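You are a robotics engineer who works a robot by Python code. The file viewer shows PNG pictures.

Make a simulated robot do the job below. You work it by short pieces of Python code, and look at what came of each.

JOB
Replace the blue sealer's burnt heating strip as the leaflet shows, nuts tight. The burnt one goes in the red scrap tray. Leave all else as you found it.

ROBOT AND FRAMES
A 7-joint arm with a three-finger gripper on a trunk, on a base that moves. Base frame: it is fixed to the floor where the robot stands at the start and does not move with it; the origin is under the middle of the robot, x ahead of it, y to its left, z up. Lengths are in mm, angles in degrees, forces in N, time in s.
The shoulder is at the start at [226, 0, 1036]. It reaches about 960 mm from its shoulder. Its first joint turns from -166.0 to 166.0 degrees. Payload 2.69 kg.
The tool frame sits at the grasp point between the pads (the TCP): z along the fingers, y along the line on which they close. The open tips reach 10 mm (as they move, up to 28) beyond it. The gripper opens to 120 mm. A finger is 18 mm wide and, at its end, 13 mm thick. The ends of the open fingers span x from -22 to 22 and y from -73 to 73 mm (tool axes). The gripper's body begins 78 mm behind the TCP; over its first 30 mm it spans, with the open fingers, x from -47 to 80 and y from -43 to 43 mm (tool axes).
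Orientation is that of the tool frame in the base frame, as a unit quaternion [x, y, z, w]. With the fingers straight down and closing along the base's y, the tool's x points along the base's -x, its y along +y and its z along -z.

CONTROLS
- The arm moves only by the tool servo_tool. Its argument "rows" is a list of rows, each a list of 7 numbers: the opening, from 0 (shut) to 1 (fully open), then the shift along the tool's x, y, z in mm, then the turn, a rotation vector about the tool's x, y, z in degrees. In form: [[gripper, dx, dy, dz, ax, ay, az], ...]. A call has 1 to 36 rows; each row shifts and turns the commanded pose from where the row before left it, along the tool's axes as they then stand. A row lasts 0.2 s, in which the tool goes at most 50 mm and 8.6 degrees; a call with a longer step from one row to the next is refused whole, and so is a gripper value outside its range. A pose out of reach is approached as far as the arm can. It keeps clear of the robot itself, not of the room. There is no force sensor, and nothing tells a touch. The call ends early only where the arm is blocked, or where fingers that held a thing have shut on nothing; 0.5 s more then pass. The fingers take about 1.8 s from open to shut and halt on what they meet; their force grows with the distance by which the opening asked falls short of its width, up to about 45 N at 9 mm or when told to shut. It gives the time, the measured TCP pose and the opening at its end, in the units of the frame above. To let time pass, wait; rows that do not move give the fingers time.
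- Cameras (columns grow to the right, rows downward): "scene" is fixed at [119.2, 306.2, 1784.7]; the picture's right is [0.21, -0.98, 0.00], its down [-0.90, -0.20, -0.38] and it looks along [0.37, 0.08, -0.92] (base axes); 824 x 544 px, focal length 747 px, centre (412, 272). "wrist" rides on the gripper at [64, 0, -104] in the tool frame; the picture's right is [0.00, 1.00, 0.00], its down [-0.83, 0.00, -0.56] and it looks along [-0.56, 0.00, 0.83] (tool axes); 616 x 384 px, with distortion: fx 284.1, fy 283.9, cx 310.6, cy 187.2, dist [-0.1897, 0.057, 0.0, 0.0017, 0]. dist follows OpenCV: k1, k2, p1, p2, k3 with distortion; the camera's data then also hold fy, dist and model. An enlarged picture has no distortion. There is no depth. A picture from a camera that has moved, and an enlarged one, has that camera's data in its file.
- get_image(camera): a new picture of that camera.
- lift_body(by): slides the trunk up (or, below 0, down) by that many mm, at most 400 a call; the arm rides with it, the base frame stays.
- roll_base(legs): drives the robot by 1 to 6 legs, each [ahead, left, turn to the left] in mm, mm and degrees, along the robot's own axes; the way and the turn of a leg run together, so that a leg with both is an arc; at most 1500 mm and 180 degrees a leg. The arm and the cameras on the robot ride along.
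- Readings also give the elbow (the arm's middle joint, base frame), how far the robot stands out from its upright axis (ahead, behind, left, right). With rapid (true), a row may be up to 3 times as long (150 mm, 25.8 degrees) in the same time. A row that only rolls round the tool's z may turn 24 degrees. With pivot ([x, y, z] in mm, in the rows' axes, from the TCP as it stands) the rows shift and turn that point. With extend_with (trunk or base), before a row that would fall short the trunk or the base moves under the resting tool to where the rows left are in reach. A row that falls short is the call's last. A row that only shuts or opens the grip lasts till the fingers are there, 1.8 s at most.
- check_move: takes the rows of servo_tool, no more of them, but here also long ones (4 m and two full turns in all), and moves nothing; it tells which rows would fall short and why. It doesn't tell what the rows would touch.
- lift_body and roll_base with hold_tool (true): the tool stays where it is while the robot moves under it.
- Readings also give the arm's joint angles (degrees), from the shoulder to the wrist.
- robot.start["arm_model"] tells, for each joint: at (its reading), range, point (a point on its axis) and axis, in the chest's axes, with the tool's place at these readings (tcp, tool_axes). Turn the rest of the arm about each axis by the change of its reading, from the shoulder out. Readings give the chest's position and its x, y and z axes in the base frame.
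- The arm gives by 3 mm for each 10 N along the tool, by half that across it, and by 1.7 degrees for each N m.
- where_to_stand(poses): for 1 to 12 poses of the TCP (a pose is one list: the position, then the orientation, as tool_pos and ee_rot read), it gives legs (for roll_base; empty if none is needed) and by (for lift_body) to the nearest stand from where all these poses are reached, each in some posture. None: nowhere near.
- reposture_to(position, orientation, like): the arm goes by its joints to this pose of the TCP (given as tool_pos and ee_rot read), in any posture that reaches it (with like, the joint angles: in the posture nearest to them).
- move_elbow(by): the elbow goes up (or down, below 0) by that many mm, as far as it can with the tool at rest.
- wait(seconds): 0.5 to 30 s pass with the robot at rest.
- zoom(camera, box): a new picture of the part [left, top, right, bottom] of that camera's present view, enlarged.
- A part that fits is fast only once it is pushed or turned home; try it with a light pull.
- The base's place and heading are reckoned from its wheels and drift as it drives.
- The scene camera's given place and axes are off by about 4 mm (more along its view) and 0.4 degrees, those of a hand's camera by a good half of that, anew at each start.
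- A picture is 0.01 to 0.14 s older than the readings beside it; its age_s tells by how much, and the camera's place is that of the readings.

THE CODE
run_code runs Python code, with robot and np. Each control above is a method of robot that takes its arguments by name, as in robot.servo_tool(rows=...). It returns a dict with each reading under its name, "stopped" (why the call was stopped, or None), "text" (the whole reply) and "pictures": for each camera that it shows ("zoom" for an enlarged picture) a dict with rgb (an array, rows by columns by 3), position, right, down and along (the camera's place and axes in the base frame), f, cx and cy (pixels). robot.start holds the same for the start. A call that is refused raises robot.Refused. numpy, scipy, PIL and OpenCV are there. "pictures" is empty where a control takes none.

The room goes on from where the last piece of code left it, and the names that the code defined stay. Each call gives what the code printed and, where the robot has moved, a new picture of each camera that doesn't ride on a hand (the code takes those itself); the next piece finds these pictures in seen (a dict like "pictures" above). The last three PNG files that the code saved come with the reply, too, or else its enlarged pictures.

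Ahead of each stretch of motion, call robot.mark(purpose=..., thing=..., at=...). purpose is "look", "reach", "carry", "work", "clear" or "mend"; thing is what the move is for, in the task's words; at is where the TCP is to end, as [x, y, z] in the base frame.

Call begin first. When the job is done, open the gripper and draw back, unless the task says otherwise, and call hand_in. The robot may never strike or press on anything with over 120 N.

Request:
begin()

```text
The code runs in /workdir/runs/start0.
t: 0.0
tool_pos: [373.5, 279.6, 1068.4]
ee_rot: [0.0, 1.0, 0.0, 0.0]
grip_width: 120.0
joint angles: [2.4, 105.8, -52.2, 121.3, -54.7, 111.3, -48.9]
elbow: [568.0, 10.6, 1156.3]
trunk travel left (down, up): [-613.0, 0.0]
robot x, y, heading: [0.3, 1.2, -0.1]
stands out: [642.0, 306.0, 361.0, 306.0]
chest position: [126.4, -0.7, 1035.6]
chest axes: [[1.0, 0.0, 0.0], [0.0, 1.0, 0.0], [0.0, 0.0, 1.0]]
at 0 s; pictures: scene
```

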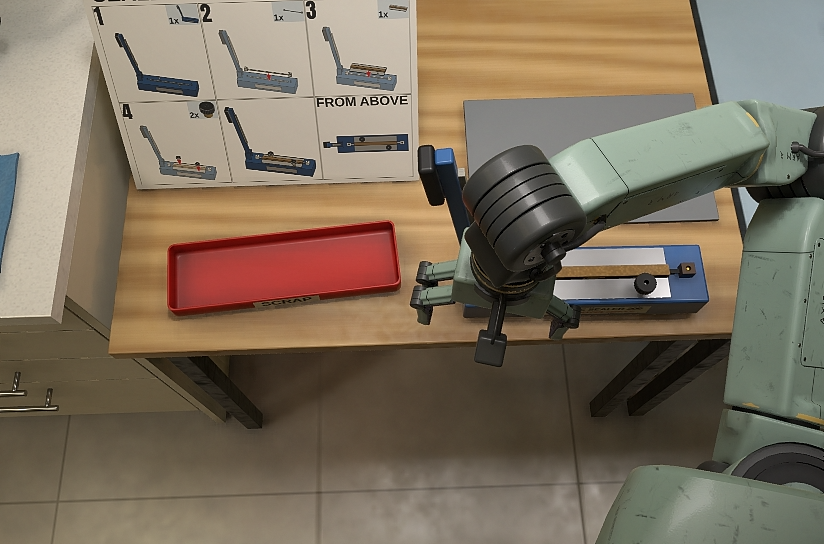

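```python
from PIL import Image
print(robot.start.keys())
print(robot.start['arm_model'])
def save(p,name): Image.fromarray(p['rgb']).save(name)
r=robot.zoom(camera='scene',box=[90,0,430,200]); save(r['pictures']['zoom'],'a.png'); print(r['text'])
r=robot.zoom(camera='scene',box=[420,170,740,370]); save(r['pictures']['zoom'],'b.png')
r=robot.get_image(camera='wrist'); save(r['pictures']['wrist'],'c.png'); print(r['text']); print({k:v for k,v in r['pictures']['wrist'].items() if k!='rgb'})
```

```text
dict_keys(['stopped', 'text', 't', 'tool_pos', 'ee_rot', 'grip_width', 'joint angles', 'elbow', 'trunk travel left (down, up)', 'robot x, y, heading', 'stands out', 'chest position', 'chest axes', 'pictures', 'arm_model'])
{'at': [2.45, 105.81, -52.19, 121.27, -54.66, 111.26, -48.86], 'range': [[-164.0, 164.0], [-66.0, 124.0], [-147.0, 147.0], [2.0, 147.0], [-164.0, 164.0], [-115.0, 115.0], [-172.0, 172.0]], 'point': [[100.0, 0.0, 100.0], [100.0, 0.0, 0.0], [203.8, -4.4, 29.4], [441.4, 13.3, 118.9], [397.3, 107.5, 179.7], [247.3, 279.4, 268.5], [247.3, 279.4, 198.5]], 'axis': [[0.0, 0.0, -1.0], [-0.0427, -0.9991, 0.0], [0.9613, -0.0411, 0.2724], [-0.2412, -0.6033, 0.7601], [-0.6128, 0.7021, 0.3628], [-0.7534, -0.6576, 0.0], [-0.0002, 0.0002, -1.0]], 'slides': [False, False, False, False, False, False, False], 'tcp': [247.3, 279.4, 33.1], 'tool_axes': [[-1.0, 0.0005, 0.0002], [0.0005, 1.0, 0.0002], [-0.0002, 0.0002, -1.0]]}
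2.42 times; it has an f, cx and cy of its own
taken
{'position': array([ 308.6,  279.8, 1173.5]), 'right': array([-0.0054,  1.    , -0.    ]), 'down': array([0.8313, 0.0046, 0.5558]), 'along': array([ 0.5557,  0.0029, -0.8313]), 'f': 284.1, 'cx': 310.6, 'cy': 187.2, 'fy': 283.9, 'dist': array([-0.1897,  0.057 ,  0.    ,  0.0017,  0.    ]), 'model': 'radial', 'age_s': 0.014}
at 0 s; pictures: a.png, b.png, c.png
```

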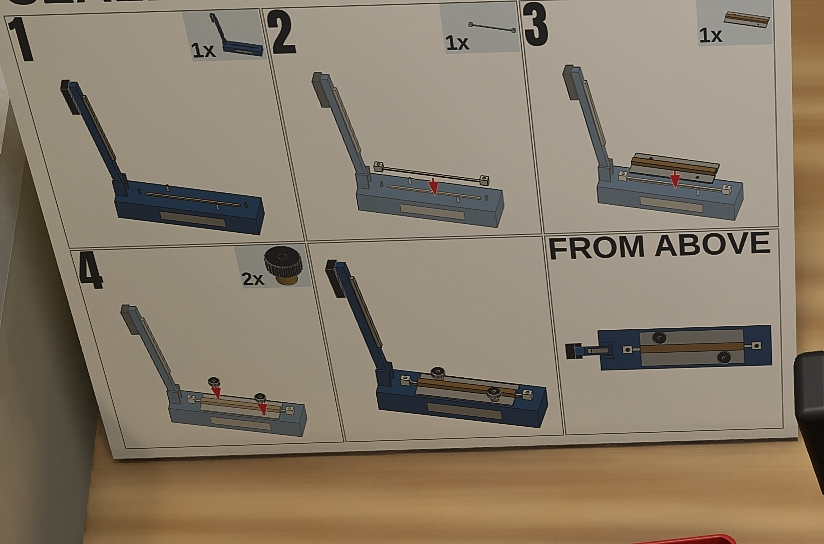

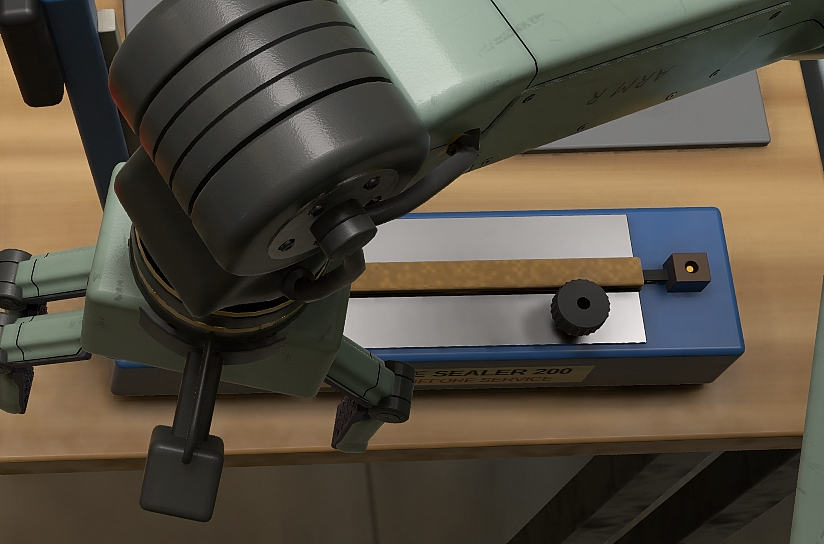

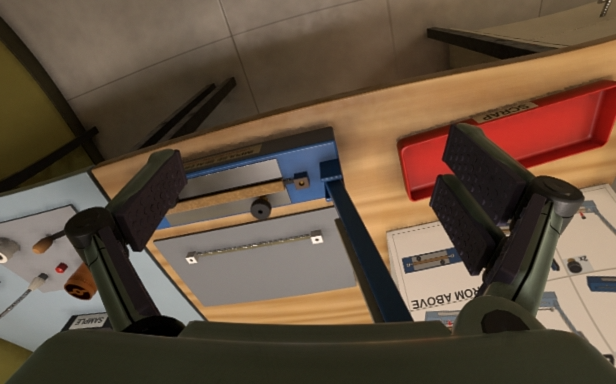

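```python
r=robot.zoom(camera='scene',box=[200,0,420,110]); save(r['pictures']['zoom'],'a.png'); 
r=robot.zoom(camera='scene',box=[200,90,420,190]); save(r['pictures']['zoom'],'b.png')
r=robot.zoom(camera='wrist',box=[130,110,390,310]); save(r['pictures']['zoom'],'c.png'); print({k:v for k,v in r['pictures']['zoom'].items() if k!='rgb'})
print({k:v for k,v in robot.start['pictures']['scene'].items() if k!='rgb'})
```

```text
{'position': array([ 308.6,  279.8, 1173.5]), 'right': array([-0.0054,  1.    , -0.    ]), 'down': array([0.8313, 0.0046, 0.5558]), 'along': array([ 0.5557,  0.0029, -0.8313]), 'f': 488.9, 'cx': 411.7, 'cy': 146.5, 'age_s': 0.014}
{'position': array([ 119.2,  306.2, 1784.7]), 'right': array([ 0.2142, -0.9768,  0.    ]), 'down': array([-0.9025, -0.1979, -0.3826]), 'along': array([ 0.3737,  0.0819, -0.9239]), 'f': 747.3, 'cx': 412.0, 'cy': 272.0, 'age_s': 0.013}
at 0 s; pictures: a.png, b.png, c.png
```

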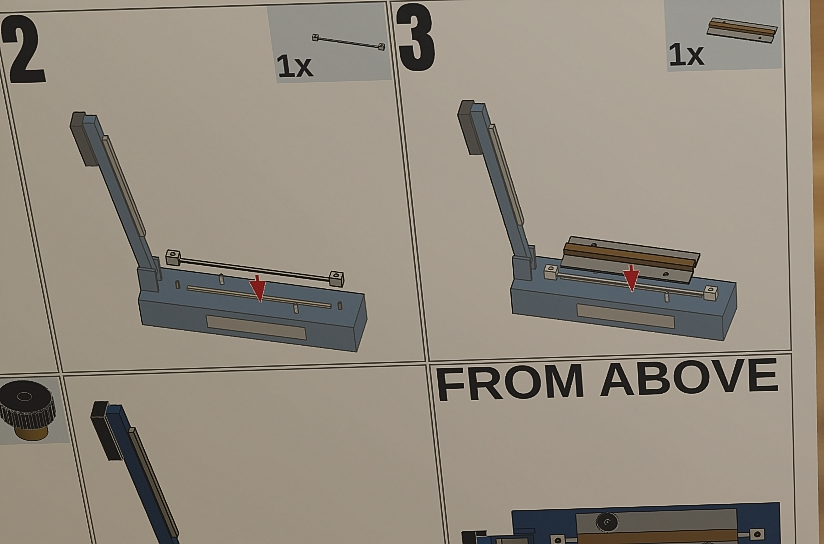

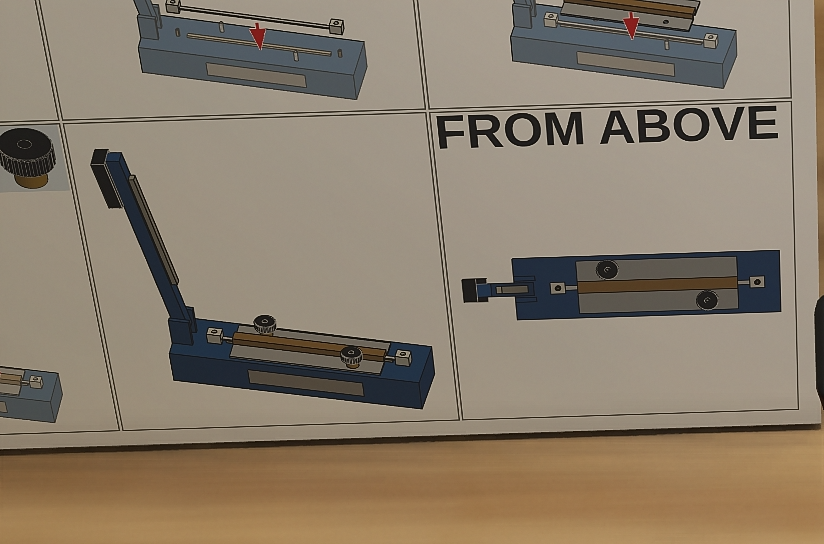

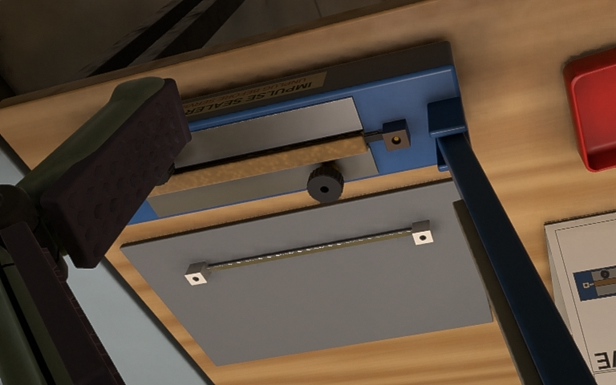

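```python
Z={}
def zoom(cam,box,name):
    p=robot.zoom(camera=cam,box=[int(b) for b in box])['pictures']['zoom']; save(p,name+'.png'); Z[name]=p; return p
zoom('scene',[570,230,720,330],'s1')
zoom('wrist',[170,120,350,230],'w1')
zoom('wrist',[0,150,210,350],'w2')
```

```text
at 0 s; pictures: s1.png, w1.png, w2.png
```

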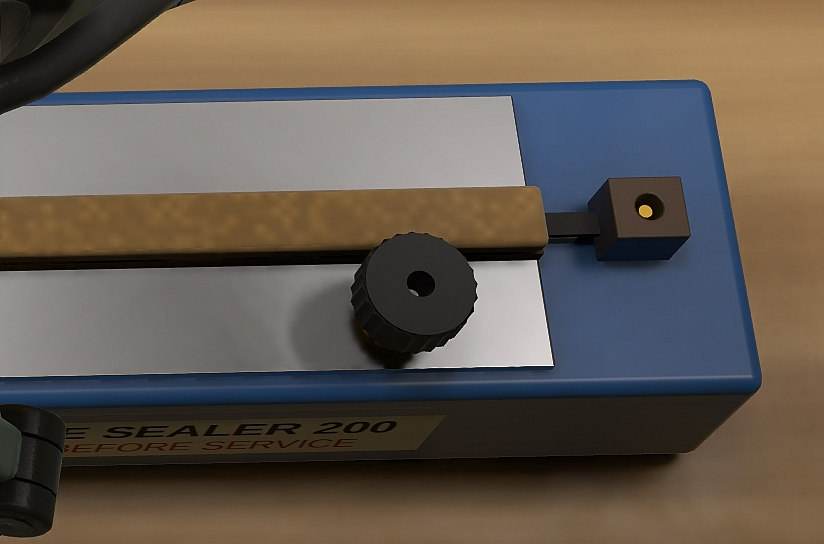

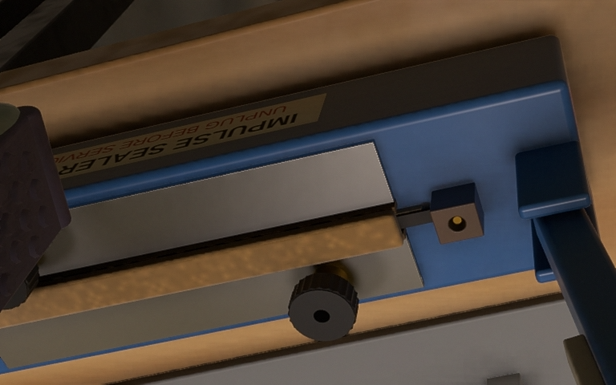

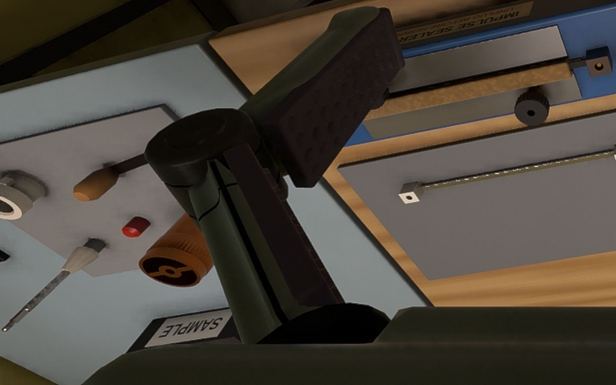

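```python
import cv2
from scipy.spatial.transform import Rotation as Rot
def ray(p,u,v):
    if 'dist' in p and p.get('dist') is not None:
        K=np.array([[p['f'],0,p['cx']],[0,p['fy'],p['cy']],[0,0,1]])
        x,y=cv2.undistortPointsIter(np.array([[[u,v]]],float),K,np.array(p['dist']),None,None,(3,100,1e-9))[0,0]
    else:
        x,y=(u-p['cx'])/p['f'],(v-p['cy'])/p['f']
    d=p['along']+x*p['right']+y*p['down']
    return np.array(p['position'],float),d/np.linalg.norm(d)
def onz(p,u,v,z):
    o,d=ray(p,u,v); return o+d*(z-o[2])/d[2]
def tri(*obs):
    A=np.zeros((3,3));b=np.zeros(3);R=[]
    for p,u,v in obs:
        o,d=ray(p,u,v);M=np.eye(3)-np.outer(d,d);A+=M;b+=M@o;R.append((o,M))
    X=np.linalg.solve(A,b)
    return X,[round(float(np.linalg.norm(M@(X-o))),2) for o,M in R]
def proj(p,X):
    d=np.array(X,float)-p['position'];z=d@p['along'];x=d@p['right']/z;y=d@p['down']/z
    if 'dist' in p and p.get('dist') is not None:
        k1,k2,p1,p2,k3=p['dist'];r2=x*x+y*y;f=1+k1*r2+k2*r2**2
        x,y=x*f+2*p1*x*y+p2*(r2+2*x*x),y*f+p1*(r2+2*y*y)+2*p2*x*y
        return np.array([p['cx']+p['f']*x,p['cy']+p['fy']*y])
    return np.array([p['cx']+p['f']*x,p['cy']+p['f']*y])
np.set_printoptions(precision=2,suppress=True)
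zoom('scene',[560,70,800,230],'s2')
zoom('scene',[340,140,490,300],'s3')
zoom('wrist',[330,110,450,250],'w3')
zoom('wrist',[140,200,360,320],'w4')
```

```text
at 0 s; pictures: s3.png, w3.png, w4.png
```

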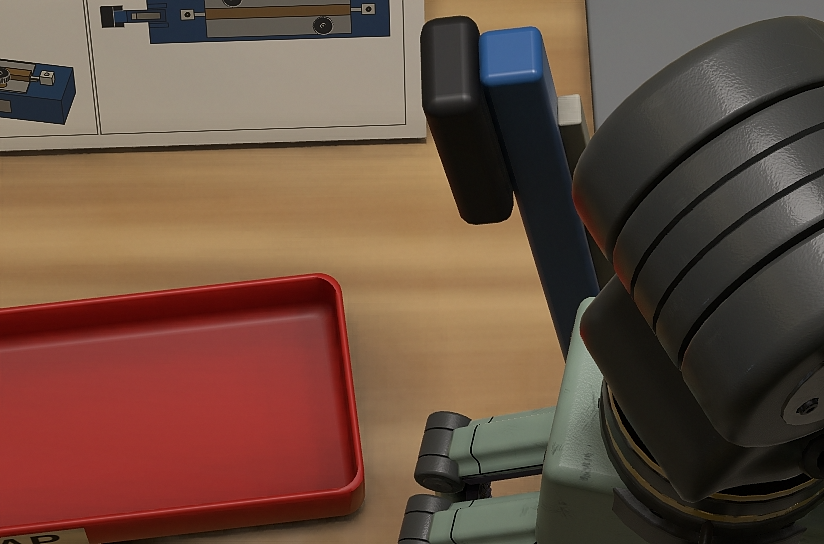

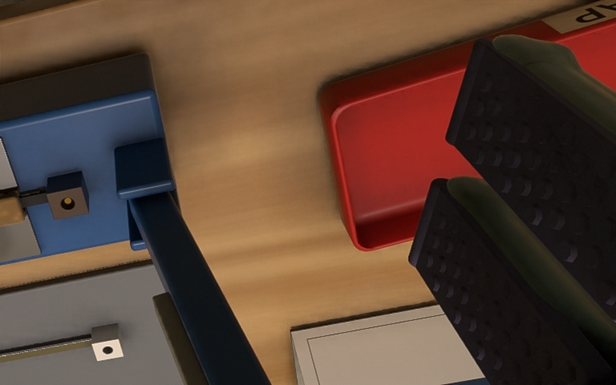

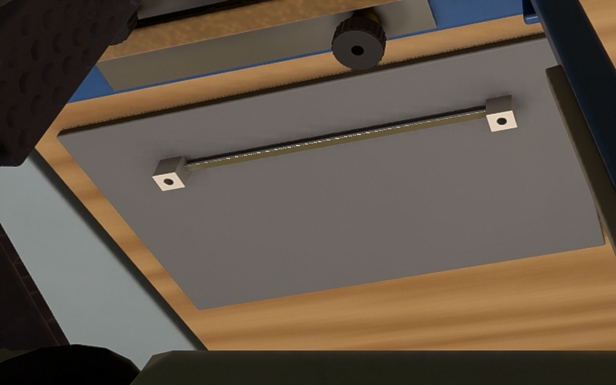

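View /workdir/runs/start0/s2.png

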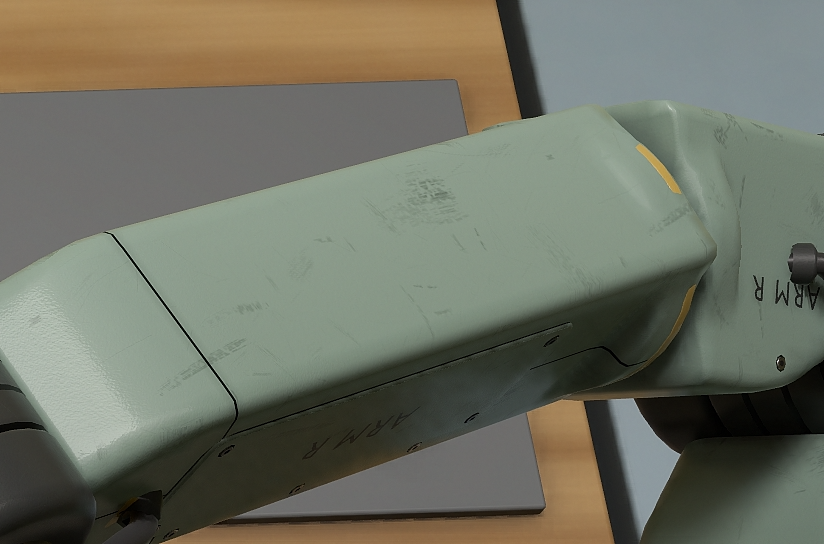

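```python
S0=robot.start['pictures']['scene']
print('mat FR',tri((Z['s2'],456,80),(Z['w4'],199,309)))
print('mat NR',tri((Z['s2'],544,508),(Z['w4'],58,135)))
print('mat FL',tri((S0,463.5,100.5),(Z['w4'],605,244)))
print('leaflet',tri((Z['s3'],425,137),(Z['w3'],291,331)))
print('tray far',tri((Z['s3'],334,277),(Z['w3'],358,248)))
print('tray near',tri((Z['s3'],357,487),(Z['w3'],335,111)))
print('plate far right',tri((Z['s1'],512,96),(Z['w4'],110,90)))
```

```text
mat FR (array([916.74,  22.44, 793.15]), [0.28, 0.28])
mat NR (array([697.1 , -32.25, 794.14]), [2.4, 2.4])
mat FL (array([826.05, 380.55, 790.59]), [3.23, 3.23])
leaflet (array([669.7 , 420.04, 787.13]), [4.12, 4.12])
tray far (array([578.01, 440.2 , 814.8 ]), [5.16, 5.16])
tray near (array([482.62, 407.04, 823.95]), [4.82, 4.82])
plate far right (array([603.77,  57.62, 849.52]), [3.54, 3.54])
at 0 s; pictures: none, as the robot has not moved
```

```python
s1=Z['s1'];w1=Z['w1'];w4=Z['w4'];w3=Z['w3']
for z in (845,850):
  print(z)
  for n,p,u,v in [('plate FR',s1,512,96),('plate NR',s1,553,366),('body FR',s1,707,80),('body NR',s1,761,390),('plate NL',w1,374,142),('plate FL',w1,423,288),('body NL',w1,566,82),('plate FR',w4,110,90)]:
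    print(n,onz(p,u,v,z))
for z in (865,870,875,880):
  print(z,'nutR',onz(s1,421,284,z),np.linalg.norm(onz(s1,366,284,z)-onz(s1,477,284,z)),'nutL',onz(w1,321,316,z),np.linalg.norm(onz(w1,289,316,z)-onz(w1,354,316,z)))
for z in (860,865,870):
  print(z,'blockR',onz(s1,649,206,z),onz(s1,608,178,z),onz(s1,681,177,z),onz(s1,690,235,z),'blockL',onz(w1,457,225,z))
print('new',onz(w4,169,182,810),onz(w4,502,121,810))
print('arm top',[onz(Z['s3'],510,55,z) for z in (1050,1100,1150)])
print('hinge',onz(w1,555,207,890))
print('tray',[onz(S0,u,v,815) for u,v in [(168,245),(394,221),(401,284),(168,312)]])
print('table',[onz(S0,u,v,790) for u,v in [(109,353),(730,333),(690,0)]])
```

```text
845
plate FR [609.1   58.53 845.  ]
plate NR [537.86  42.18 845.  ]
body FR [624.19  10.54 845.  ]
body NR [542.49  -8.36 845.  ]
plate NL [483.52 235.66 845.  ]
plate FL [556.67 252.92 845.  ]
body NL [457.06 311.28 845.  ]
plate FR [604.59  52.71 845.  ]
850
plate FR [606.5   59.85 850.  ]
plate NR [535.63  43.59 850.  ]
body FR [621.51  12.11 850.  ]
body NR [540.24  -6.69 850.  ]
plate NL [480.86 236.33 850.  ]
plate FL [552.9  253.33 850.  ]
body NL [454.8 310.8 850. ]
plate FR [600.09  56.17 850.  ]
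865 nutR [543.49  81.   865.  ] 27.026941774694148 nutL [556.76 210.5  865.  ] 27.76142800754179
870 nutR [541.18  82.22 870.  ] 26.88000830848396 nutL [552.74 211.63 870.  ] 27.311485900450357
875 nutR [538.88  83.45 875.  ] 26.73307484227383 nutL [548.72 212.75 875.  ] 26.861543793358923
880 nutR [536.57  84.67 880.  ] 26.586141376063697 nutL [544.7  213.87 880.  ] 26.41160168626752
860 blockR [578.61  26.83 860.  ] [584.01  37.31 860.  ] [588.15  19.68 860.  ] [572.98  16.38 860.  ] blockL [513.3  268.98 860.  ]
865 blockR [576.13  28.34 865.  ] [581.5   38.76 865.  ] [585.62  21.23 865.  ] [570.53  17.95 865.  ] blockL [510.04 269.15 865.  ]
870 blockR [573.65  29.85 870.  ] [578.98  40.21 870.  ] [583.08  22.78 870.  ] [568.07  19.52 870.  ] blockL [506.77 269.33 870.  ]
new [727.14  46.44 810.  ] [663.41 293.23 810.  ]
arm top [array([ 563.36,  366.51, 1050.  ]), array([ 533.13,  362.41, 1100.  ]), array([ 502.91,  358.3 , 1150.  ])]
hinge [485.74 305.6  890.  ]
tray [array([477.61, 740.91, 815.  ]), array([583.78, 434.66, 815.  ]), array([490.44, 403.27, 815.  ]), array([381.5, 706.9, 815. ])]
table [array([313.97, 776.57, 790.  ]), array([526.59, -58.21, 790.  ]), array([1110.39,   40.69,  790.  ])]
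at 0 s; pictures: none, as the robot has not moved
```

```python
from scipy.interpolate import PchipInterpolator
R0=np.diag([-1.,1,-1])
def RY(psi): return Rot.from_euler('z',psi,degrees=True).as_matrix()@R0
class St: pass
C=St(); C.p=np.array(robot.start['tool_pos'],float); C.psi=0.; C.g=1.; C.R=RY(0); C.last=robot.start
def yaw_of(r,near):
    R=Rot.from_quat(r['ee_rot']).as_matrix(); a=np.degrees(np.arctan2(-R[0,1],R[1,1]))
    return near+(a-near+180)%360-180
def show(r):
    R=Rot.from_quat(r['ee_rot']).as_matrix()
    print('t',r['t'],'pos',r['tool_pos'],'yaw %.2f'%yaw_of(r,C.psi),'tilt',np.degrees(R[:2,2]),'grip',r['grip_width'],'| cmd',C.p,round(C.psi,2),'stopped',r['stopped'])
    print('   q',r['joint angles'],'elbow',r['elbow'],'chest',r['chest position'])
def plan(wps,v=35.,w=8.2,ramp=2.0):
    # wps: [x,y,z,psi,grip mm]
    W=np.array([[*C.p,C.psi,C.g*120]]+[list(x) for x in wps],float)
    d=np.maximum(np.linalg.norm(np.diff(W[:,:3],axis=0),axis=1)/v,np.abs(np.diff(W[:,3]))/w); d=np.maximum(d,1e-3)
    s=np.r_[0,np.cumsum(d)]; f=PchipInterpolator(s,W)
    ss=np.linspace(0,s[-1],2001); P=f(ss)
    dd=np.maximum(np.linalg.norm(np.diff(P[:,:3],axis=0),axis=1)/v,np.abs(np.diff(P[:,3]))/w)+1e-9
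    L=np.r_[0,np.cumsum(dd)]
    n=1
    while True:
        k=np.arange(n); prof=np.minimum(1,np.minimum(k+1,n-k)/(ramp+1))
        if prof.sum()>=L[-1]: break
        n+=1
    tt=np.cumsum(prof)/prof.sum()*L[-1]
    return f(np.interp(tt,L,ss))
def rows_of(Q):
    p=C.p.copy();R=C.R.copy();rows=[]
    for q in Q:
        R2=RY(q[3]); dp=R.T@(q[:3]-p); rv=Rot.from_matrix(R.T@R2).as_rotvec(degrees=True)
        rows.append([float(np.clip(q[4]/120,0,1))]+[round(float(x),4) for x in (*dp,*rv)]); p=q[:3].copy();R=R2
    return rows
def run(Q,quiet=False):
    Q=np.array(Q,float)
    for i in range(0,len(Q),36):
        q=Q[i:i+36]; r=robot.servo_tool(rows=rows_of(q))
        C.p=q[-1,:3].copy();C.psi=q[-1,3];C.g=q[-1,4]/120;C.R=RY(C.psi);C.last=r
        if r['stopped']: print('STOPPED',r['text']); break
    if not quiet: show(r)
    return r
def go(wps,**k): return run(plan(wps,**k))
Q=plan([[435,175,1030,-76,120],[515,105,990,-166,120],[540,83,945,-250,70]])
print(len(Q)); r=robot.check_move(rows=rows_of(Q)); print(r)
print(robot.start['tool_pos'],robot.start['ee_rot'])
r=robot.get_image(camera='wrist');print({k:v for k,v in r.items() if k!='pictures'})
```

```text
33
{'stopped': None, 'text': 'every row is in reach', 'every row is in reach': '', 'pictures': {}}
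[373.5, 279.6, 1068.4] [0.0, 1.0, 0.0, 0.0]
{'stopped': None, 'text': 'taken', 'taken': ''}
at 0 s; pictures: scene
```

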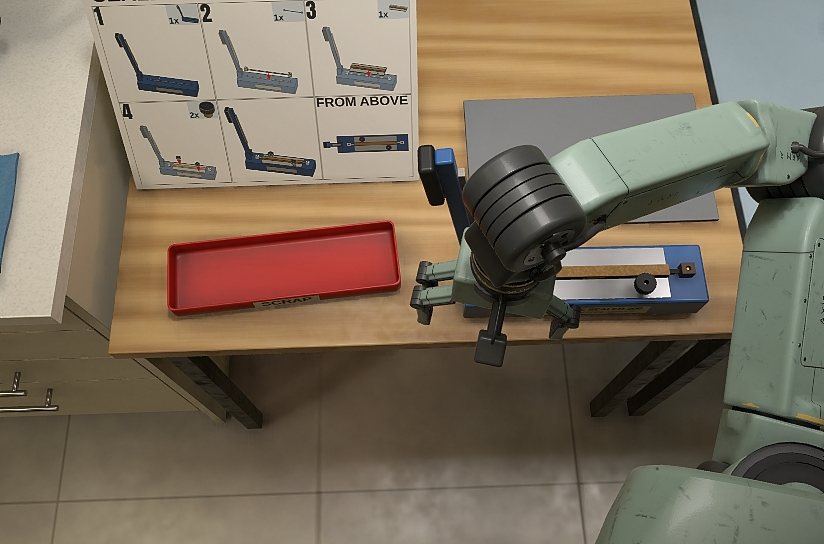

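```python
robot.mark(purpose='reach',thing='near nut',at=[540,83,890])
r=go([[440,170,1025,-76,120]])
print(r['text'])
POSE={}
def img(cam,name):
    p=robot.get_image(camera=cam)['pictures'][cam]; save(p,name+'.png'); Z[name]=p; POSE[name]=C.last; return p
def zoom(cam,box,name):
    p=robot.zoom(camera=cam,box=[int(round(b)) for b in box])['pictures']['zoom']; save(p,name+'.png'); Z[name]=p; POSE[name]=C.last; return p
p=img('wrist','A')
R=Rot.from_quat(r['ee_rot']).as_matrix()
print(R.T@(p['position']-r['tool_pos']),R.T@p['right'],R.T@p['along'])
```

```text
t 2.8 pos [439.7, 169.0, 1026.0] yaw -75.87 tilt [-0.07 -0.09] grip 120.0 | cmd [ 440.  170. 1025.] -76.0 stopped None
   q [37.1, 110.5, -54.5, 132.5, -50.6, 99.5, 1.3] elbow [505.3, -176.4, 1182.4] chest [126.0, -0.5, 1035.4]
t: 2.8
tool_pos: [439.7, 169.0, 1026.0]
ee_rot: [0.615, 0.789, -0.001, 0.0]
grip_width: 120.0
joint angles: [37.1, 110.5, -54.5, 132.5, -50.6, 99.5, 1.3]
elbow: [505.3, -176.4, 1182.4]
joints allow a turn about the tool's z of: [180.0, -180.0]
trunk travel left (down, up): [-613.0, 0.0]
robot x, y, heading: [0.3, 1.2, -0.1]
stands out: [581.0, 306.0, 306.0, 306.0]
chest position: [126.0, -0.5, 1035.4]
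chest axes: [[1.0, 0.0, 0.0001], [0.0, 1.0, 0.0001], [-0.0001, -0.0001, 1.0]]
[  64.22   -1.81 -104.28] [0. 1. 0.] [-0.56  0.    0.83]
at 3 s; pictures: scene, A.png
```

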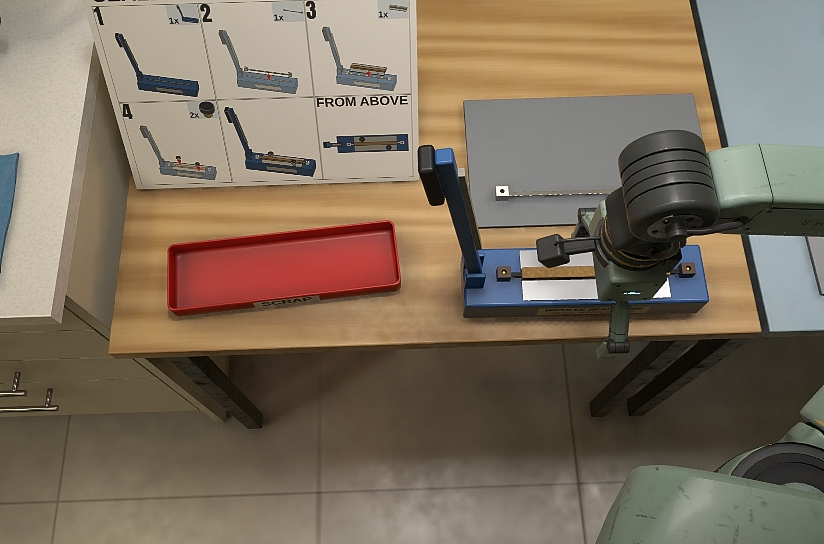

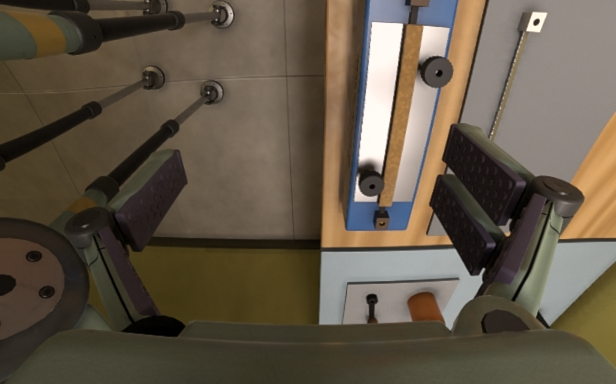

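```python
print(C.R.T@(p['position']-C.p), np.round(C.R.T@p['right'],4).tolist())
zoom('wrist',[340,0,560,137],'A1')
zoom('wrist',[310,145,460,239],'A2')
zoom('scene',[440,170,660,325],'s4')
```

```text
[  63.45   -2.32 -105.2 ] [0.0055, 0.9999, 0.0027]
at 3 s; pictures: A1.png, A2.png, s4.png
```

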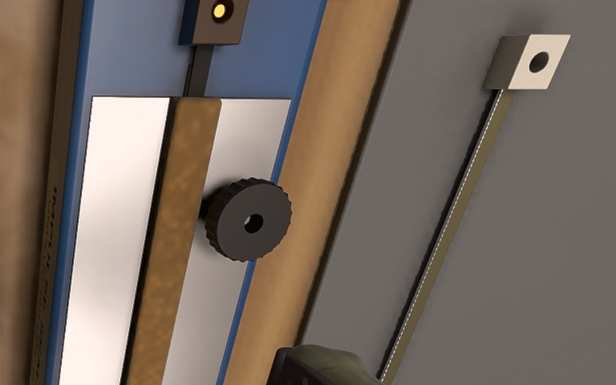

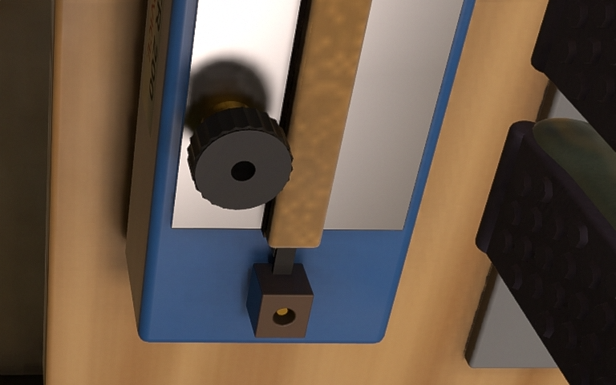

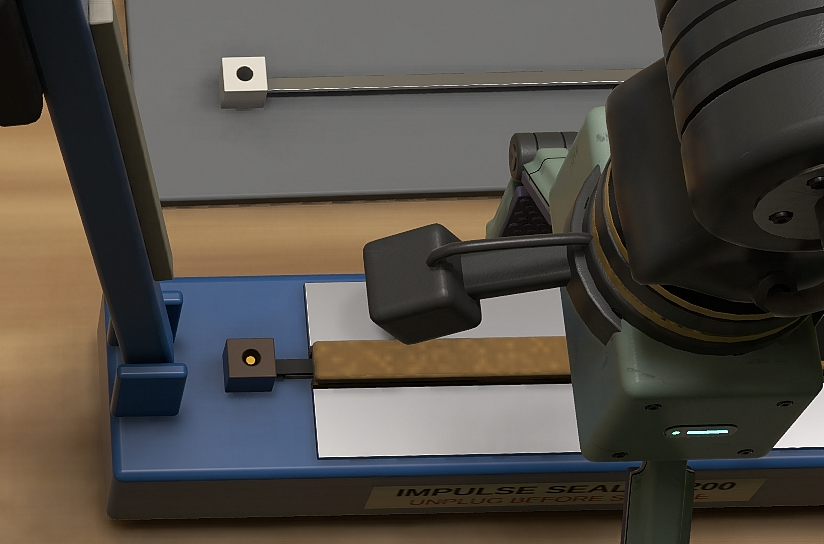

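```python
print(tri((Z['A1'],254,223),(Z['w1'],321,316)), onz(Z['A2'],243,171,875))
r=go([[515,105,980,-166,120]])
p=img('wrist','B')
def zat(cam,X,half,name):
    base=robot.get_image(camera=cam)['pictures'][cam]
    u,v=proj(base,X); H,W=base['rgb'].shape[:2]; hv=half*H/W
    u=np.clip(u,half,W-half); v=np.clip(v,hv,H-hv)
    return zoom(cam,[u-half,v-hv,u+half,v+hv],name)
zat('wrist',[560,60,865],90,'B1'); zat('wrist',[520,235,865],100,'B2')
```

```text
(array([540.82, 214.6 , 884.58]), [0.35, 0.35]) [528.71  82.35 875.  ]
t 5.9 pos [515.8, 105.1, 981.7] yaw -166.11 tilt [-0.16  0.33] grip 120.0 | cmd [515. 105. 980.] -166.0 stopped None
   q [54.0, 110.9, -65.2, 132.0, -57.9, 92.8, 69.6] elbow [448.6, -251.8, 1179.6] chest [126.8, -0.0, 1036.3]
at 6 s; pictures: scene, B.png, B1.png, B2.png
```

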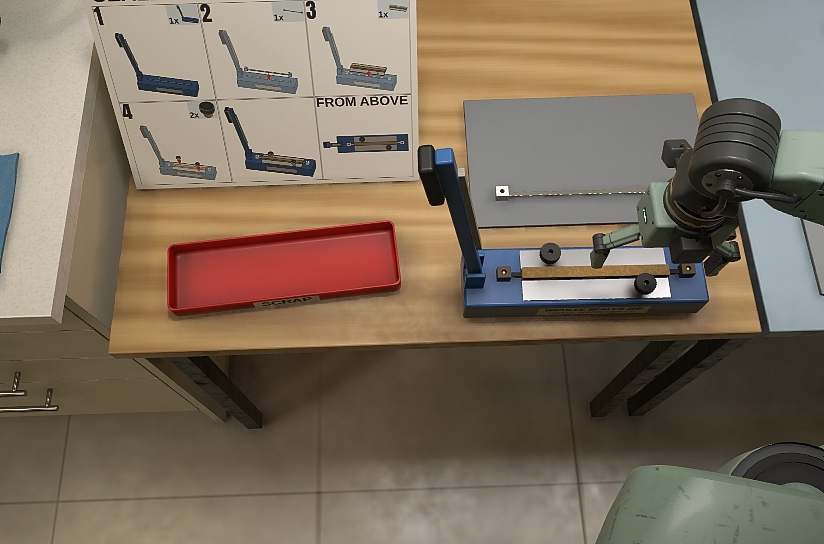

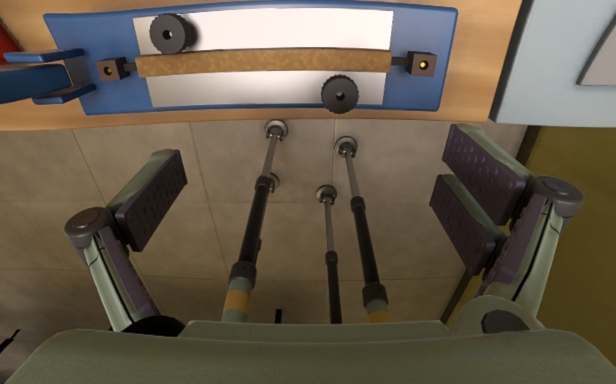

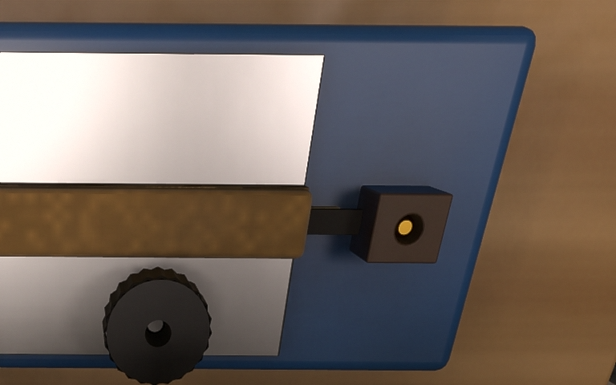

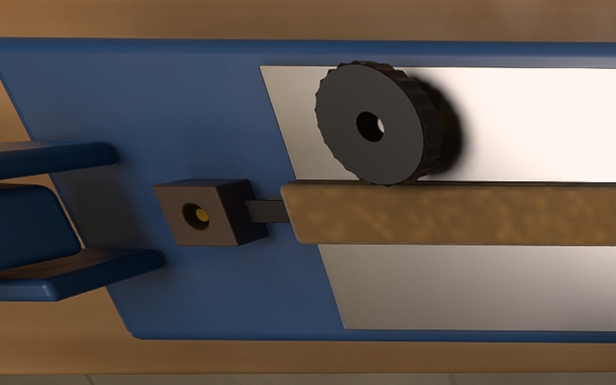

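```python
OBS={
'nutR':[('A2',243,171),('B1',158,333),('s1',421,284)],
'nutL':[('A1',254,223),('w1',321,316),('B2',370.5,126.5)],
'pNL':[('w1',374,142),('A1',92.5,97),('B2',344,329)],
'pFL':[('w1',423,288),('A1',291,99.5),('B2',259.5,66)],
'pNR':[('A2',172.5,228),('B1',279,355),('s1',553,366)],
'pFR':[('A2',403,230),('B1',324,55.5),('w4',110,90),('s1',512,96)],
'bR':[('A2',284,316.5),('B1',409,229),('s1',649,206)],
'bL':[('w1',457,224),('A1',223,11),('B2',196,216.5),('s4',251,357)],
'nL':[('w4',502,121),('A1',539,62.5),('s4',245,73)],
'rNR':[('A2',270,247),('B1',305,257)],
'rFR':[('A2',321,247),('B1',312,189)],
'rNL':[('A1',177,98),('B2',298,243)],
'rFL':[('A1',222,98),('B2',279,184)],
'pinR':[('B1',405,227),('s1',645,211)],
}
for k,o in OBS.items():
    oo=[(Z[n],u,v) for n,u,v in o if n[0]!='s']
    if len(oo)>1: print(k,*tri(*oo))
zoom('scene',[480,225,620,317],'s5');zoom('scene',[590,225,730,317],'s6')
```

```text
nutR [526.8   85.15 879.66] [0.08, 0.08]
nutL [543.05 214.02 881.04] [0.63, 0.66, 0.22]
pNL [476.35 236.82 857.31] [0.76, 0.77, 0.14]
pFL [546.38 253.61 857.34] [0.85, 0.82, 0.21]
pNR [523.49  45.02 855.03] [0.11, 0.11]
pFR [593.08  62.55 857.04] [1.0, 0.56, 1.24]
bR [564.4   29.57 867.74] [0.04, 0.04]
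bL [505.68 268.94 870.2 ] [0.58, 0.46, 0.14]
nL [649.93 292.19 823.04] [0.76, 0.76]
rNR [551.43  51.44 863.92] [0.26, 0.26]
rFR [566.53  55.92 864.18] [0.16, 0.16]
rNL [503.38 243.64 865.05] [0.48, 0.48]
rFL [518.77 247.47 864.57] [0.36, 0.36]
at 6 s; pictures: s5.png, s6.png
```

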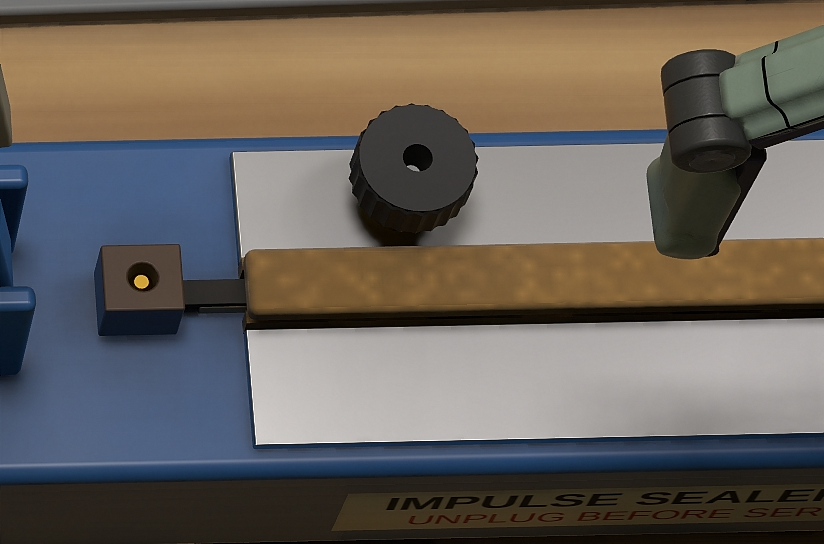

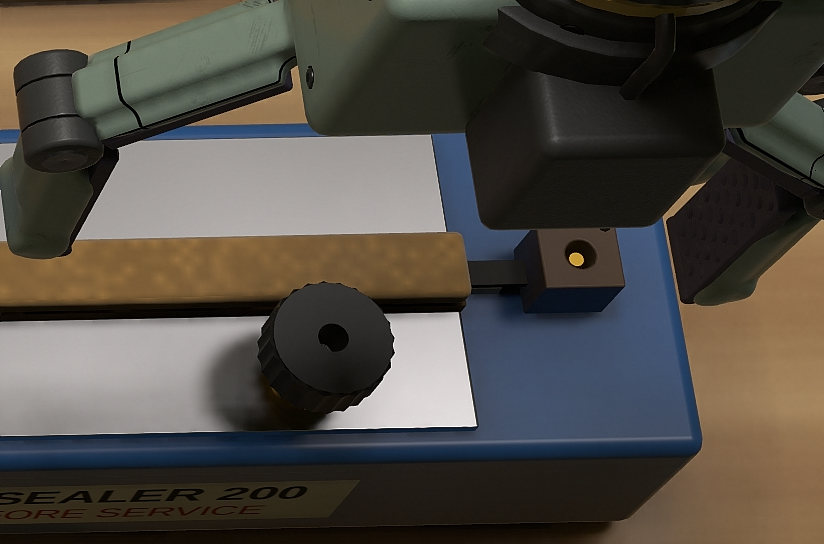

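```python
robot.mark(purpose='reach',thing='near nut',at=[527,85,895])
r=go([[526.8,85.2,925,-256,50]])
p=img('wrist','C')
zat('wrist',[540,75,870],110,'C1'); zat('wrist',[525,235,865],70,'C2')
```

```text
t 8.8 pos [526.9, 84.2, 925.3] yaw -256.03 tilt [-0.25  0.05] grip 49.7 | cmd [526.8  85.2 925. ] -256.0 stopped None
   q [57.7, 110.0, -73.9, 135.6, -64.5, 86.5, 156.0] elbow [434.0, -265.0, 1168.9] chest [127.0, -0.0, 1036.4]
at 9 s; pictures: scene, C.png, C1.png, C2.png
```

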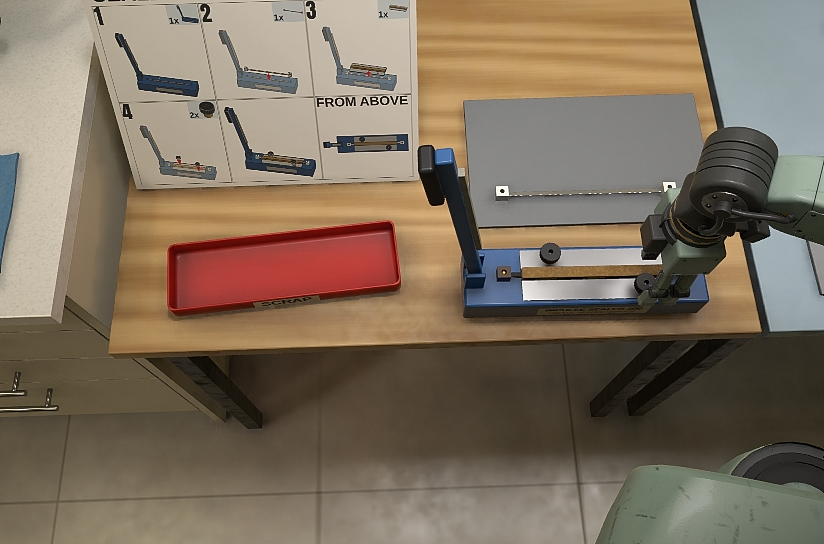

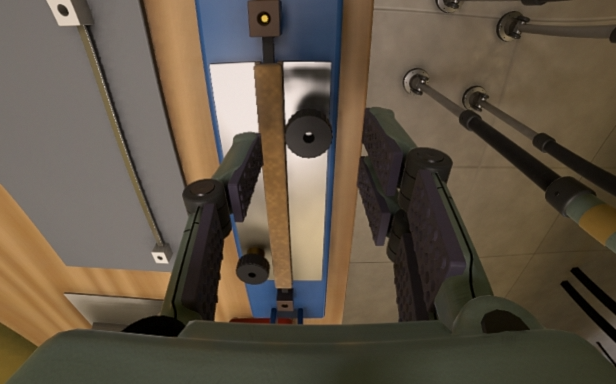

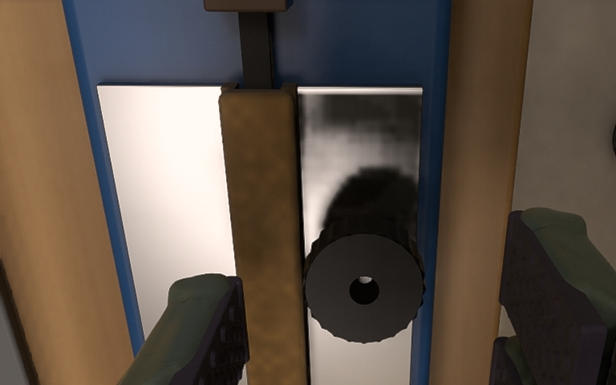

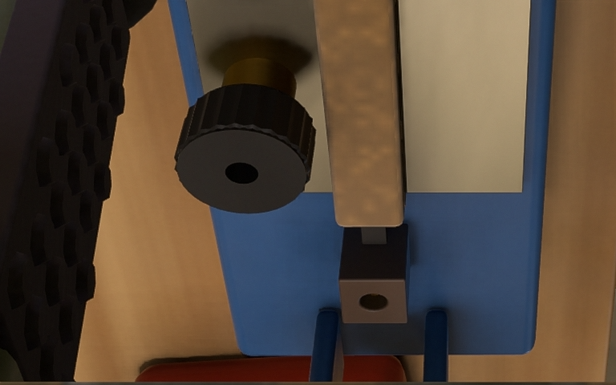

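```python
zoom('wrist',[200,0,360,100],'C3'); zoom('wrist',[20,0,180,100],'C4'); zoom('wrist',[200,90,420,250],'C5')
```

```text
at 9 s; pictures: C3.png, C4.png, C5.png
```

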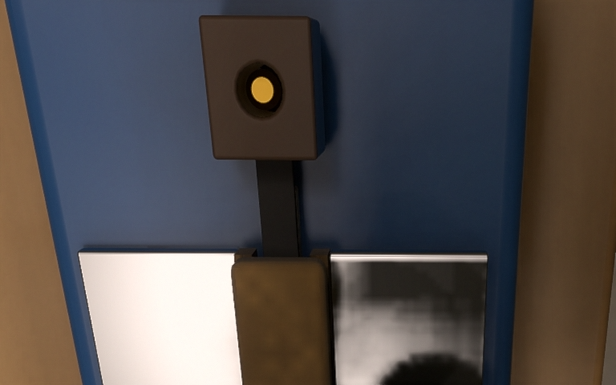

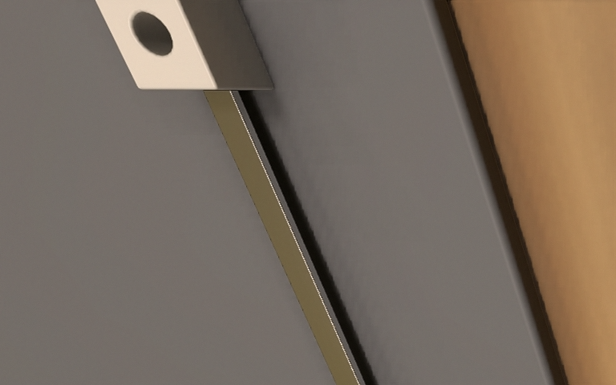

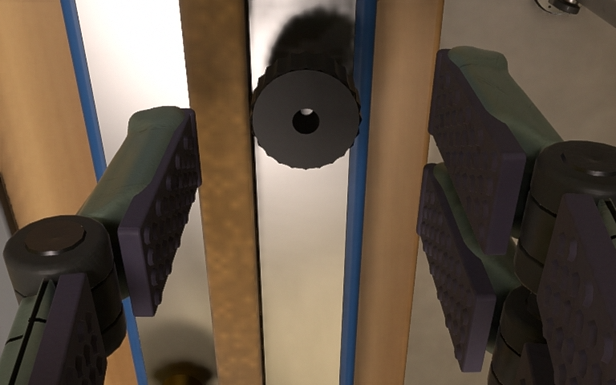

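```python
zoom('wrist',[50,200,200,294],'C6'); zoom('scene',[590,165,730,257],'s7'); zoom('scene',[590,240,730,332],'s8')
```

```text
at 9 s; pictures: C6.png, s7.png, s8.png
```

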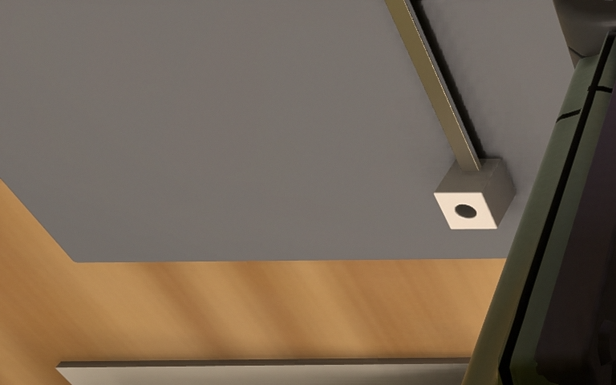

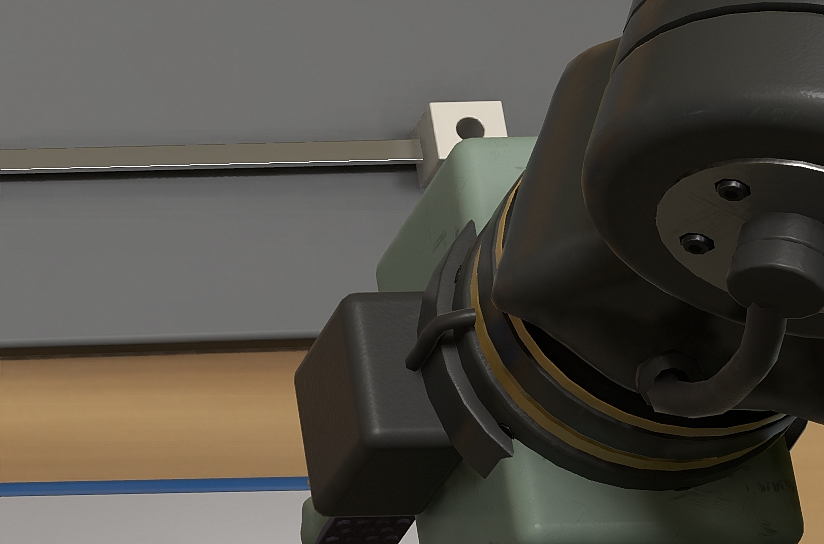

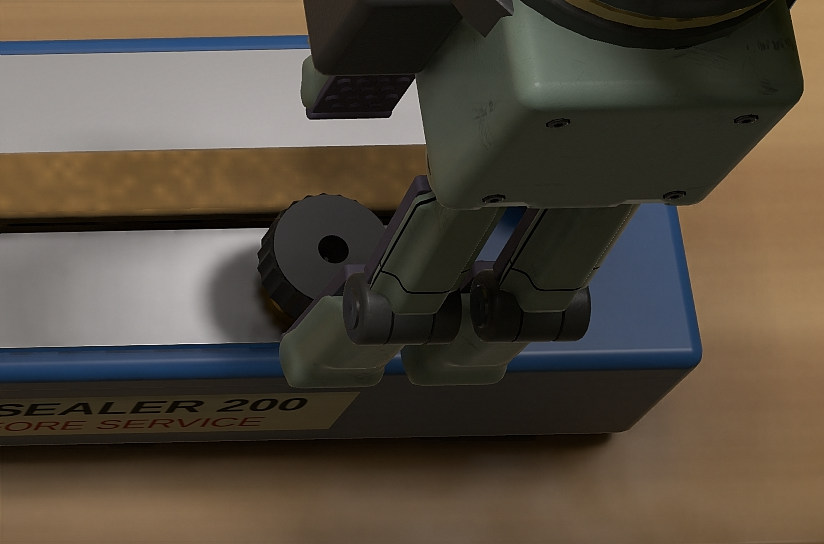

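```python
from scipy.optimize import least_squares
def add(k,*o): OBS.setdefault(k,[]).extend(o)
add('nutR',('C1',364,290),('C5',306,120.5),('s6',333,338)); add('nutL',('C2',241,172.5),('s5',417.5,157.5))
add('pFR',('C3',79,252.5),('s6',432,134.5)); add('pNR',('C3',487,255),('s6',477,427)); add('pNL',('C2',522.5,192),('s5',256,444)); add('pFL',('s5',233,153))
add('bR',('C3',259,90),('s6',580,254.5)); add('bL',('C2',374,301.5),('s5',143,276)); add('pinR',('C3',262.5,89.5))
add('nL',('C6',465.5,211)); add('nR',('C4',152,33.5),('w4',169,182),('s7',470,129))
add('pinL',('A1',219.5,11),('s5',141.5,282),('B2',201.5,215.5))
add('rFR',('C3',231,262)); add('rNR',('C3',326,262)); add('rFL',('C2',336,227)); add('rNL',('C2',404,227))
add('mFL',('C6',75,262),('w4',605,244)); add('mNR',('w4',58,135),('s2',544,508),('A2',468,367)); add('mFR',('s2',456,80),('w4',199,309))
for n in ('w1','w2','w3','w4'): POSE[n]=robot.start
def station(n): return 'scene' if n[0]=='s' else POSE[n]['t']
def camR(p): 
    M=np.c_[p['right'],p['down'],p['along']]; U,_,Vt=np.linalg.svd(M); return U@Vt
for n,cp,cy in (('w1',[373.5,279.6,1068.4],0),('A1',[440,170,1025],-76),('B1',[515,105,980],-166),('C1',[526.8,85.2,925],-256)):
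    p=Z[n];r=POSE[n];R=Rot.from_quat(r['ee_rot']).as_matrix()
    print(n,R.T@(p['position']-r['tool_pos']),Rot.from_matrix(R.T@camR(p)).as_euler('xyz',degrees=True),'| cmd',RY(cy).T@(p['position']-cp),Rot.from_matrix(RY(cy).T@camR(p)).as_euler('xyz',degrees=True))
def corrected(p,e,d=None):
    R=camR(p); q=dict(p); pos=np.array(p['position'])+R@e[:3]; R=R@Rot.from_rotvec(e[3:6],degrees=True).as_matrix()
    if d is not None: pos=pos+d[:3]; R=Rot.from_rotvec(d[3:],degrees=True).as_matrix()@R
    q['position']=pos;q['right'],q['down'],q['along']=R.T
    if len(e)>6:
        q['f']=p['f']*(1+e[6]/100)
        if 'fy' in p: q['fy']=p['fy']*(1+e[6]/100)
    return q
LEVEL=[['pNL','pFL','pNR','pFR'],['bR','bL'],['nutR','nutL'],['nL','nR'],['rNR','rFR','rNL','rFL'],['mFL','mNR','mFR'],['pinR','pinL']]
def BA(verbose=True):
    global EW,ES,DS,PT
    keys=[k for k in OBS if len({station(o[0]) for o in OBS[k]})>1]; sts=sorted({station(o[0]) for k in keys for o in OBS[k]}-{'scene'})
    X0=np.array([tri(*[(Z[n],u,v) for n,u,v in OBS[k]])[0] for k in keys])
    def unpack(x): return x[:7],x[7:14],dict(zip(sts,x[14:14+6*len(sts)].reshape(-1,6))),dict(zip(keys,x[14+6*len(sts):].reshape(-1,3)))
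    names={o[0] for k in keys for o in OBS[k]}
    def res(x):
        ew,es,ds,pt=unpack(x); out=[]
        cam={n:(corrected(Z[n],es) if n[0]=='s' else corrected(Z[n],ew,ds[station(n)])) for n in names}
        for k in keys:
            for n,u,v in OBS[k]: out+=list((proj(cam[n],pt[k])-[u,v])/(2.5 if k[0] in 'rm' else 1.0))
        out+=list(ew/[2,2,2,.25,.25,.25,.2])+list(es/[4,4,8,.4,.4,.4,.2])
        for d in ds.values(): out+=list(d/[.6,.6,.6,.15,.15,.15])
        for g in LEVEL:
            z=np.array([pt[k][2] for k in g if k in pt]); out+=list((z-z.mean())/.1)
        return np.array(out)
    s=least_squares(res,np.r_[np.zeros(14+6*len(sts)),X0.ravel()],loss='soft_l1',f_scale=2)
    EW,ES,DS,PT=unpack(s.x); sd=unpack(np.sqrt(np.diag(np.linalg.inv(s.jac.T@s.jac))))
    if verbose:
        print('cost',s.cost,len(s.fun)-len(s.x),'max',np.abs(s.fun).max()); print('EW',EW,sd[0],'\nES',ES)
        for k in DS: print(k,DS[k])
        for k in PT: print(k,PT[k],sd[3][k])
def cam(n): return corrected(Z[n],ES) if n[0]=='s' else corrected(Z[n],EW,DS.get(station(n)))
BA()
```

```text
w1 [  64.9    0.2 -105.1] [-33.76  -0.    89.69] | cmd [  64.9    0.2 -105.1] [-33.76  -0.    89.69]
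A1 [  64.22   -1.81 -104.28] [-33.74  -0.07  89.82] | cmd [  63.45   -2.32 -105.2 ] [-33.81  -0.16  89.69]
B1 [  63.37    0.03 -102.88] [-33.78   0.15  89.62] | cmd [  64.3     0.88 -104.5 ] [-33.85  -0.21  89.73]
C1 [  63.22    0.64 -104.92] [-33.83   0.05  89.73] | cmd [  64.42    0.4  -105.1 ] [-33.94   0.28  89.76]
cost 18.680650033907632 110 max 3.4370388492748702
EW [-0.81 -0.36 -0.02 -0.03  0.09  0.14  0.05] [0.56 1.27 1.65 0.11 0.13 0.16 0.18] 
ES [ 1.6   1.1  -5.38 -0.45 -0.28 -0.14 -0.01]
0.0 [ 0.08 -0.08 -0.25 -0.04  0.02  0.01]
2.8 [ 0.22  0.21  0.4  -0.02 -0.08  0.05]
5.9 [-0.35  0.17  0.08  0.    0.05 -0.03]
8.8 [ 0.06 -0.25 -0.24 -0.06  0.02 -0.06]
nutR [526.73  86.03 881.42] [0.53 0.54 2.22]
nutL [542.99 214.03 881.41] [0.6  0.55 2.22]
pNL [476.52 236.69 857.44] [0.57 0.57 2.27]
pFL [546.26 253.51 857.44] [0.7  0.66 2.28]
pNR [523.22  46.45 857.42] [0.59 0.67 2.27]
pFR [592.91  63.32 857.47] [0.76 0.7  2.28]
bR [564.05  31.13 870.35] [0.7  0.76 2.26]
bL [505.74 268.9  870.34] [0.65 0.67 2.25]
nL [650.8  291.94 822.83] [1.18 1.   2.47]
rNR [550.57  52.76 866.42] [0.71 0.74 2.3 ]
rFR [565.85  56.8  866.42] [0.74 0.74 2.3 ]
rNL [503.68 243.65 866.43] [0.72 0.77 2.3 ]
rFL [519.05 247.28 866.42] [0.74 0.79 2.3 ]
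pinR [563.96  31.13 867.71] [0.7  0.76 2.28]
nR [710.52  54.33 822.83] [1.36 1.   2.47]
pinL [505.51 268.97 867.72] [0.66 0.68 2.28]
mFL [805.26 378.93 805.52] [2.75 2.71 3.04]
mNR [682.01 -24.94 805.52] [1.9  1.66 3.04]
mFR [895.04  29.89 805.52] [2.99 1.94 3.04]
at 9 s; pictures: none, as the robot has not moved
```

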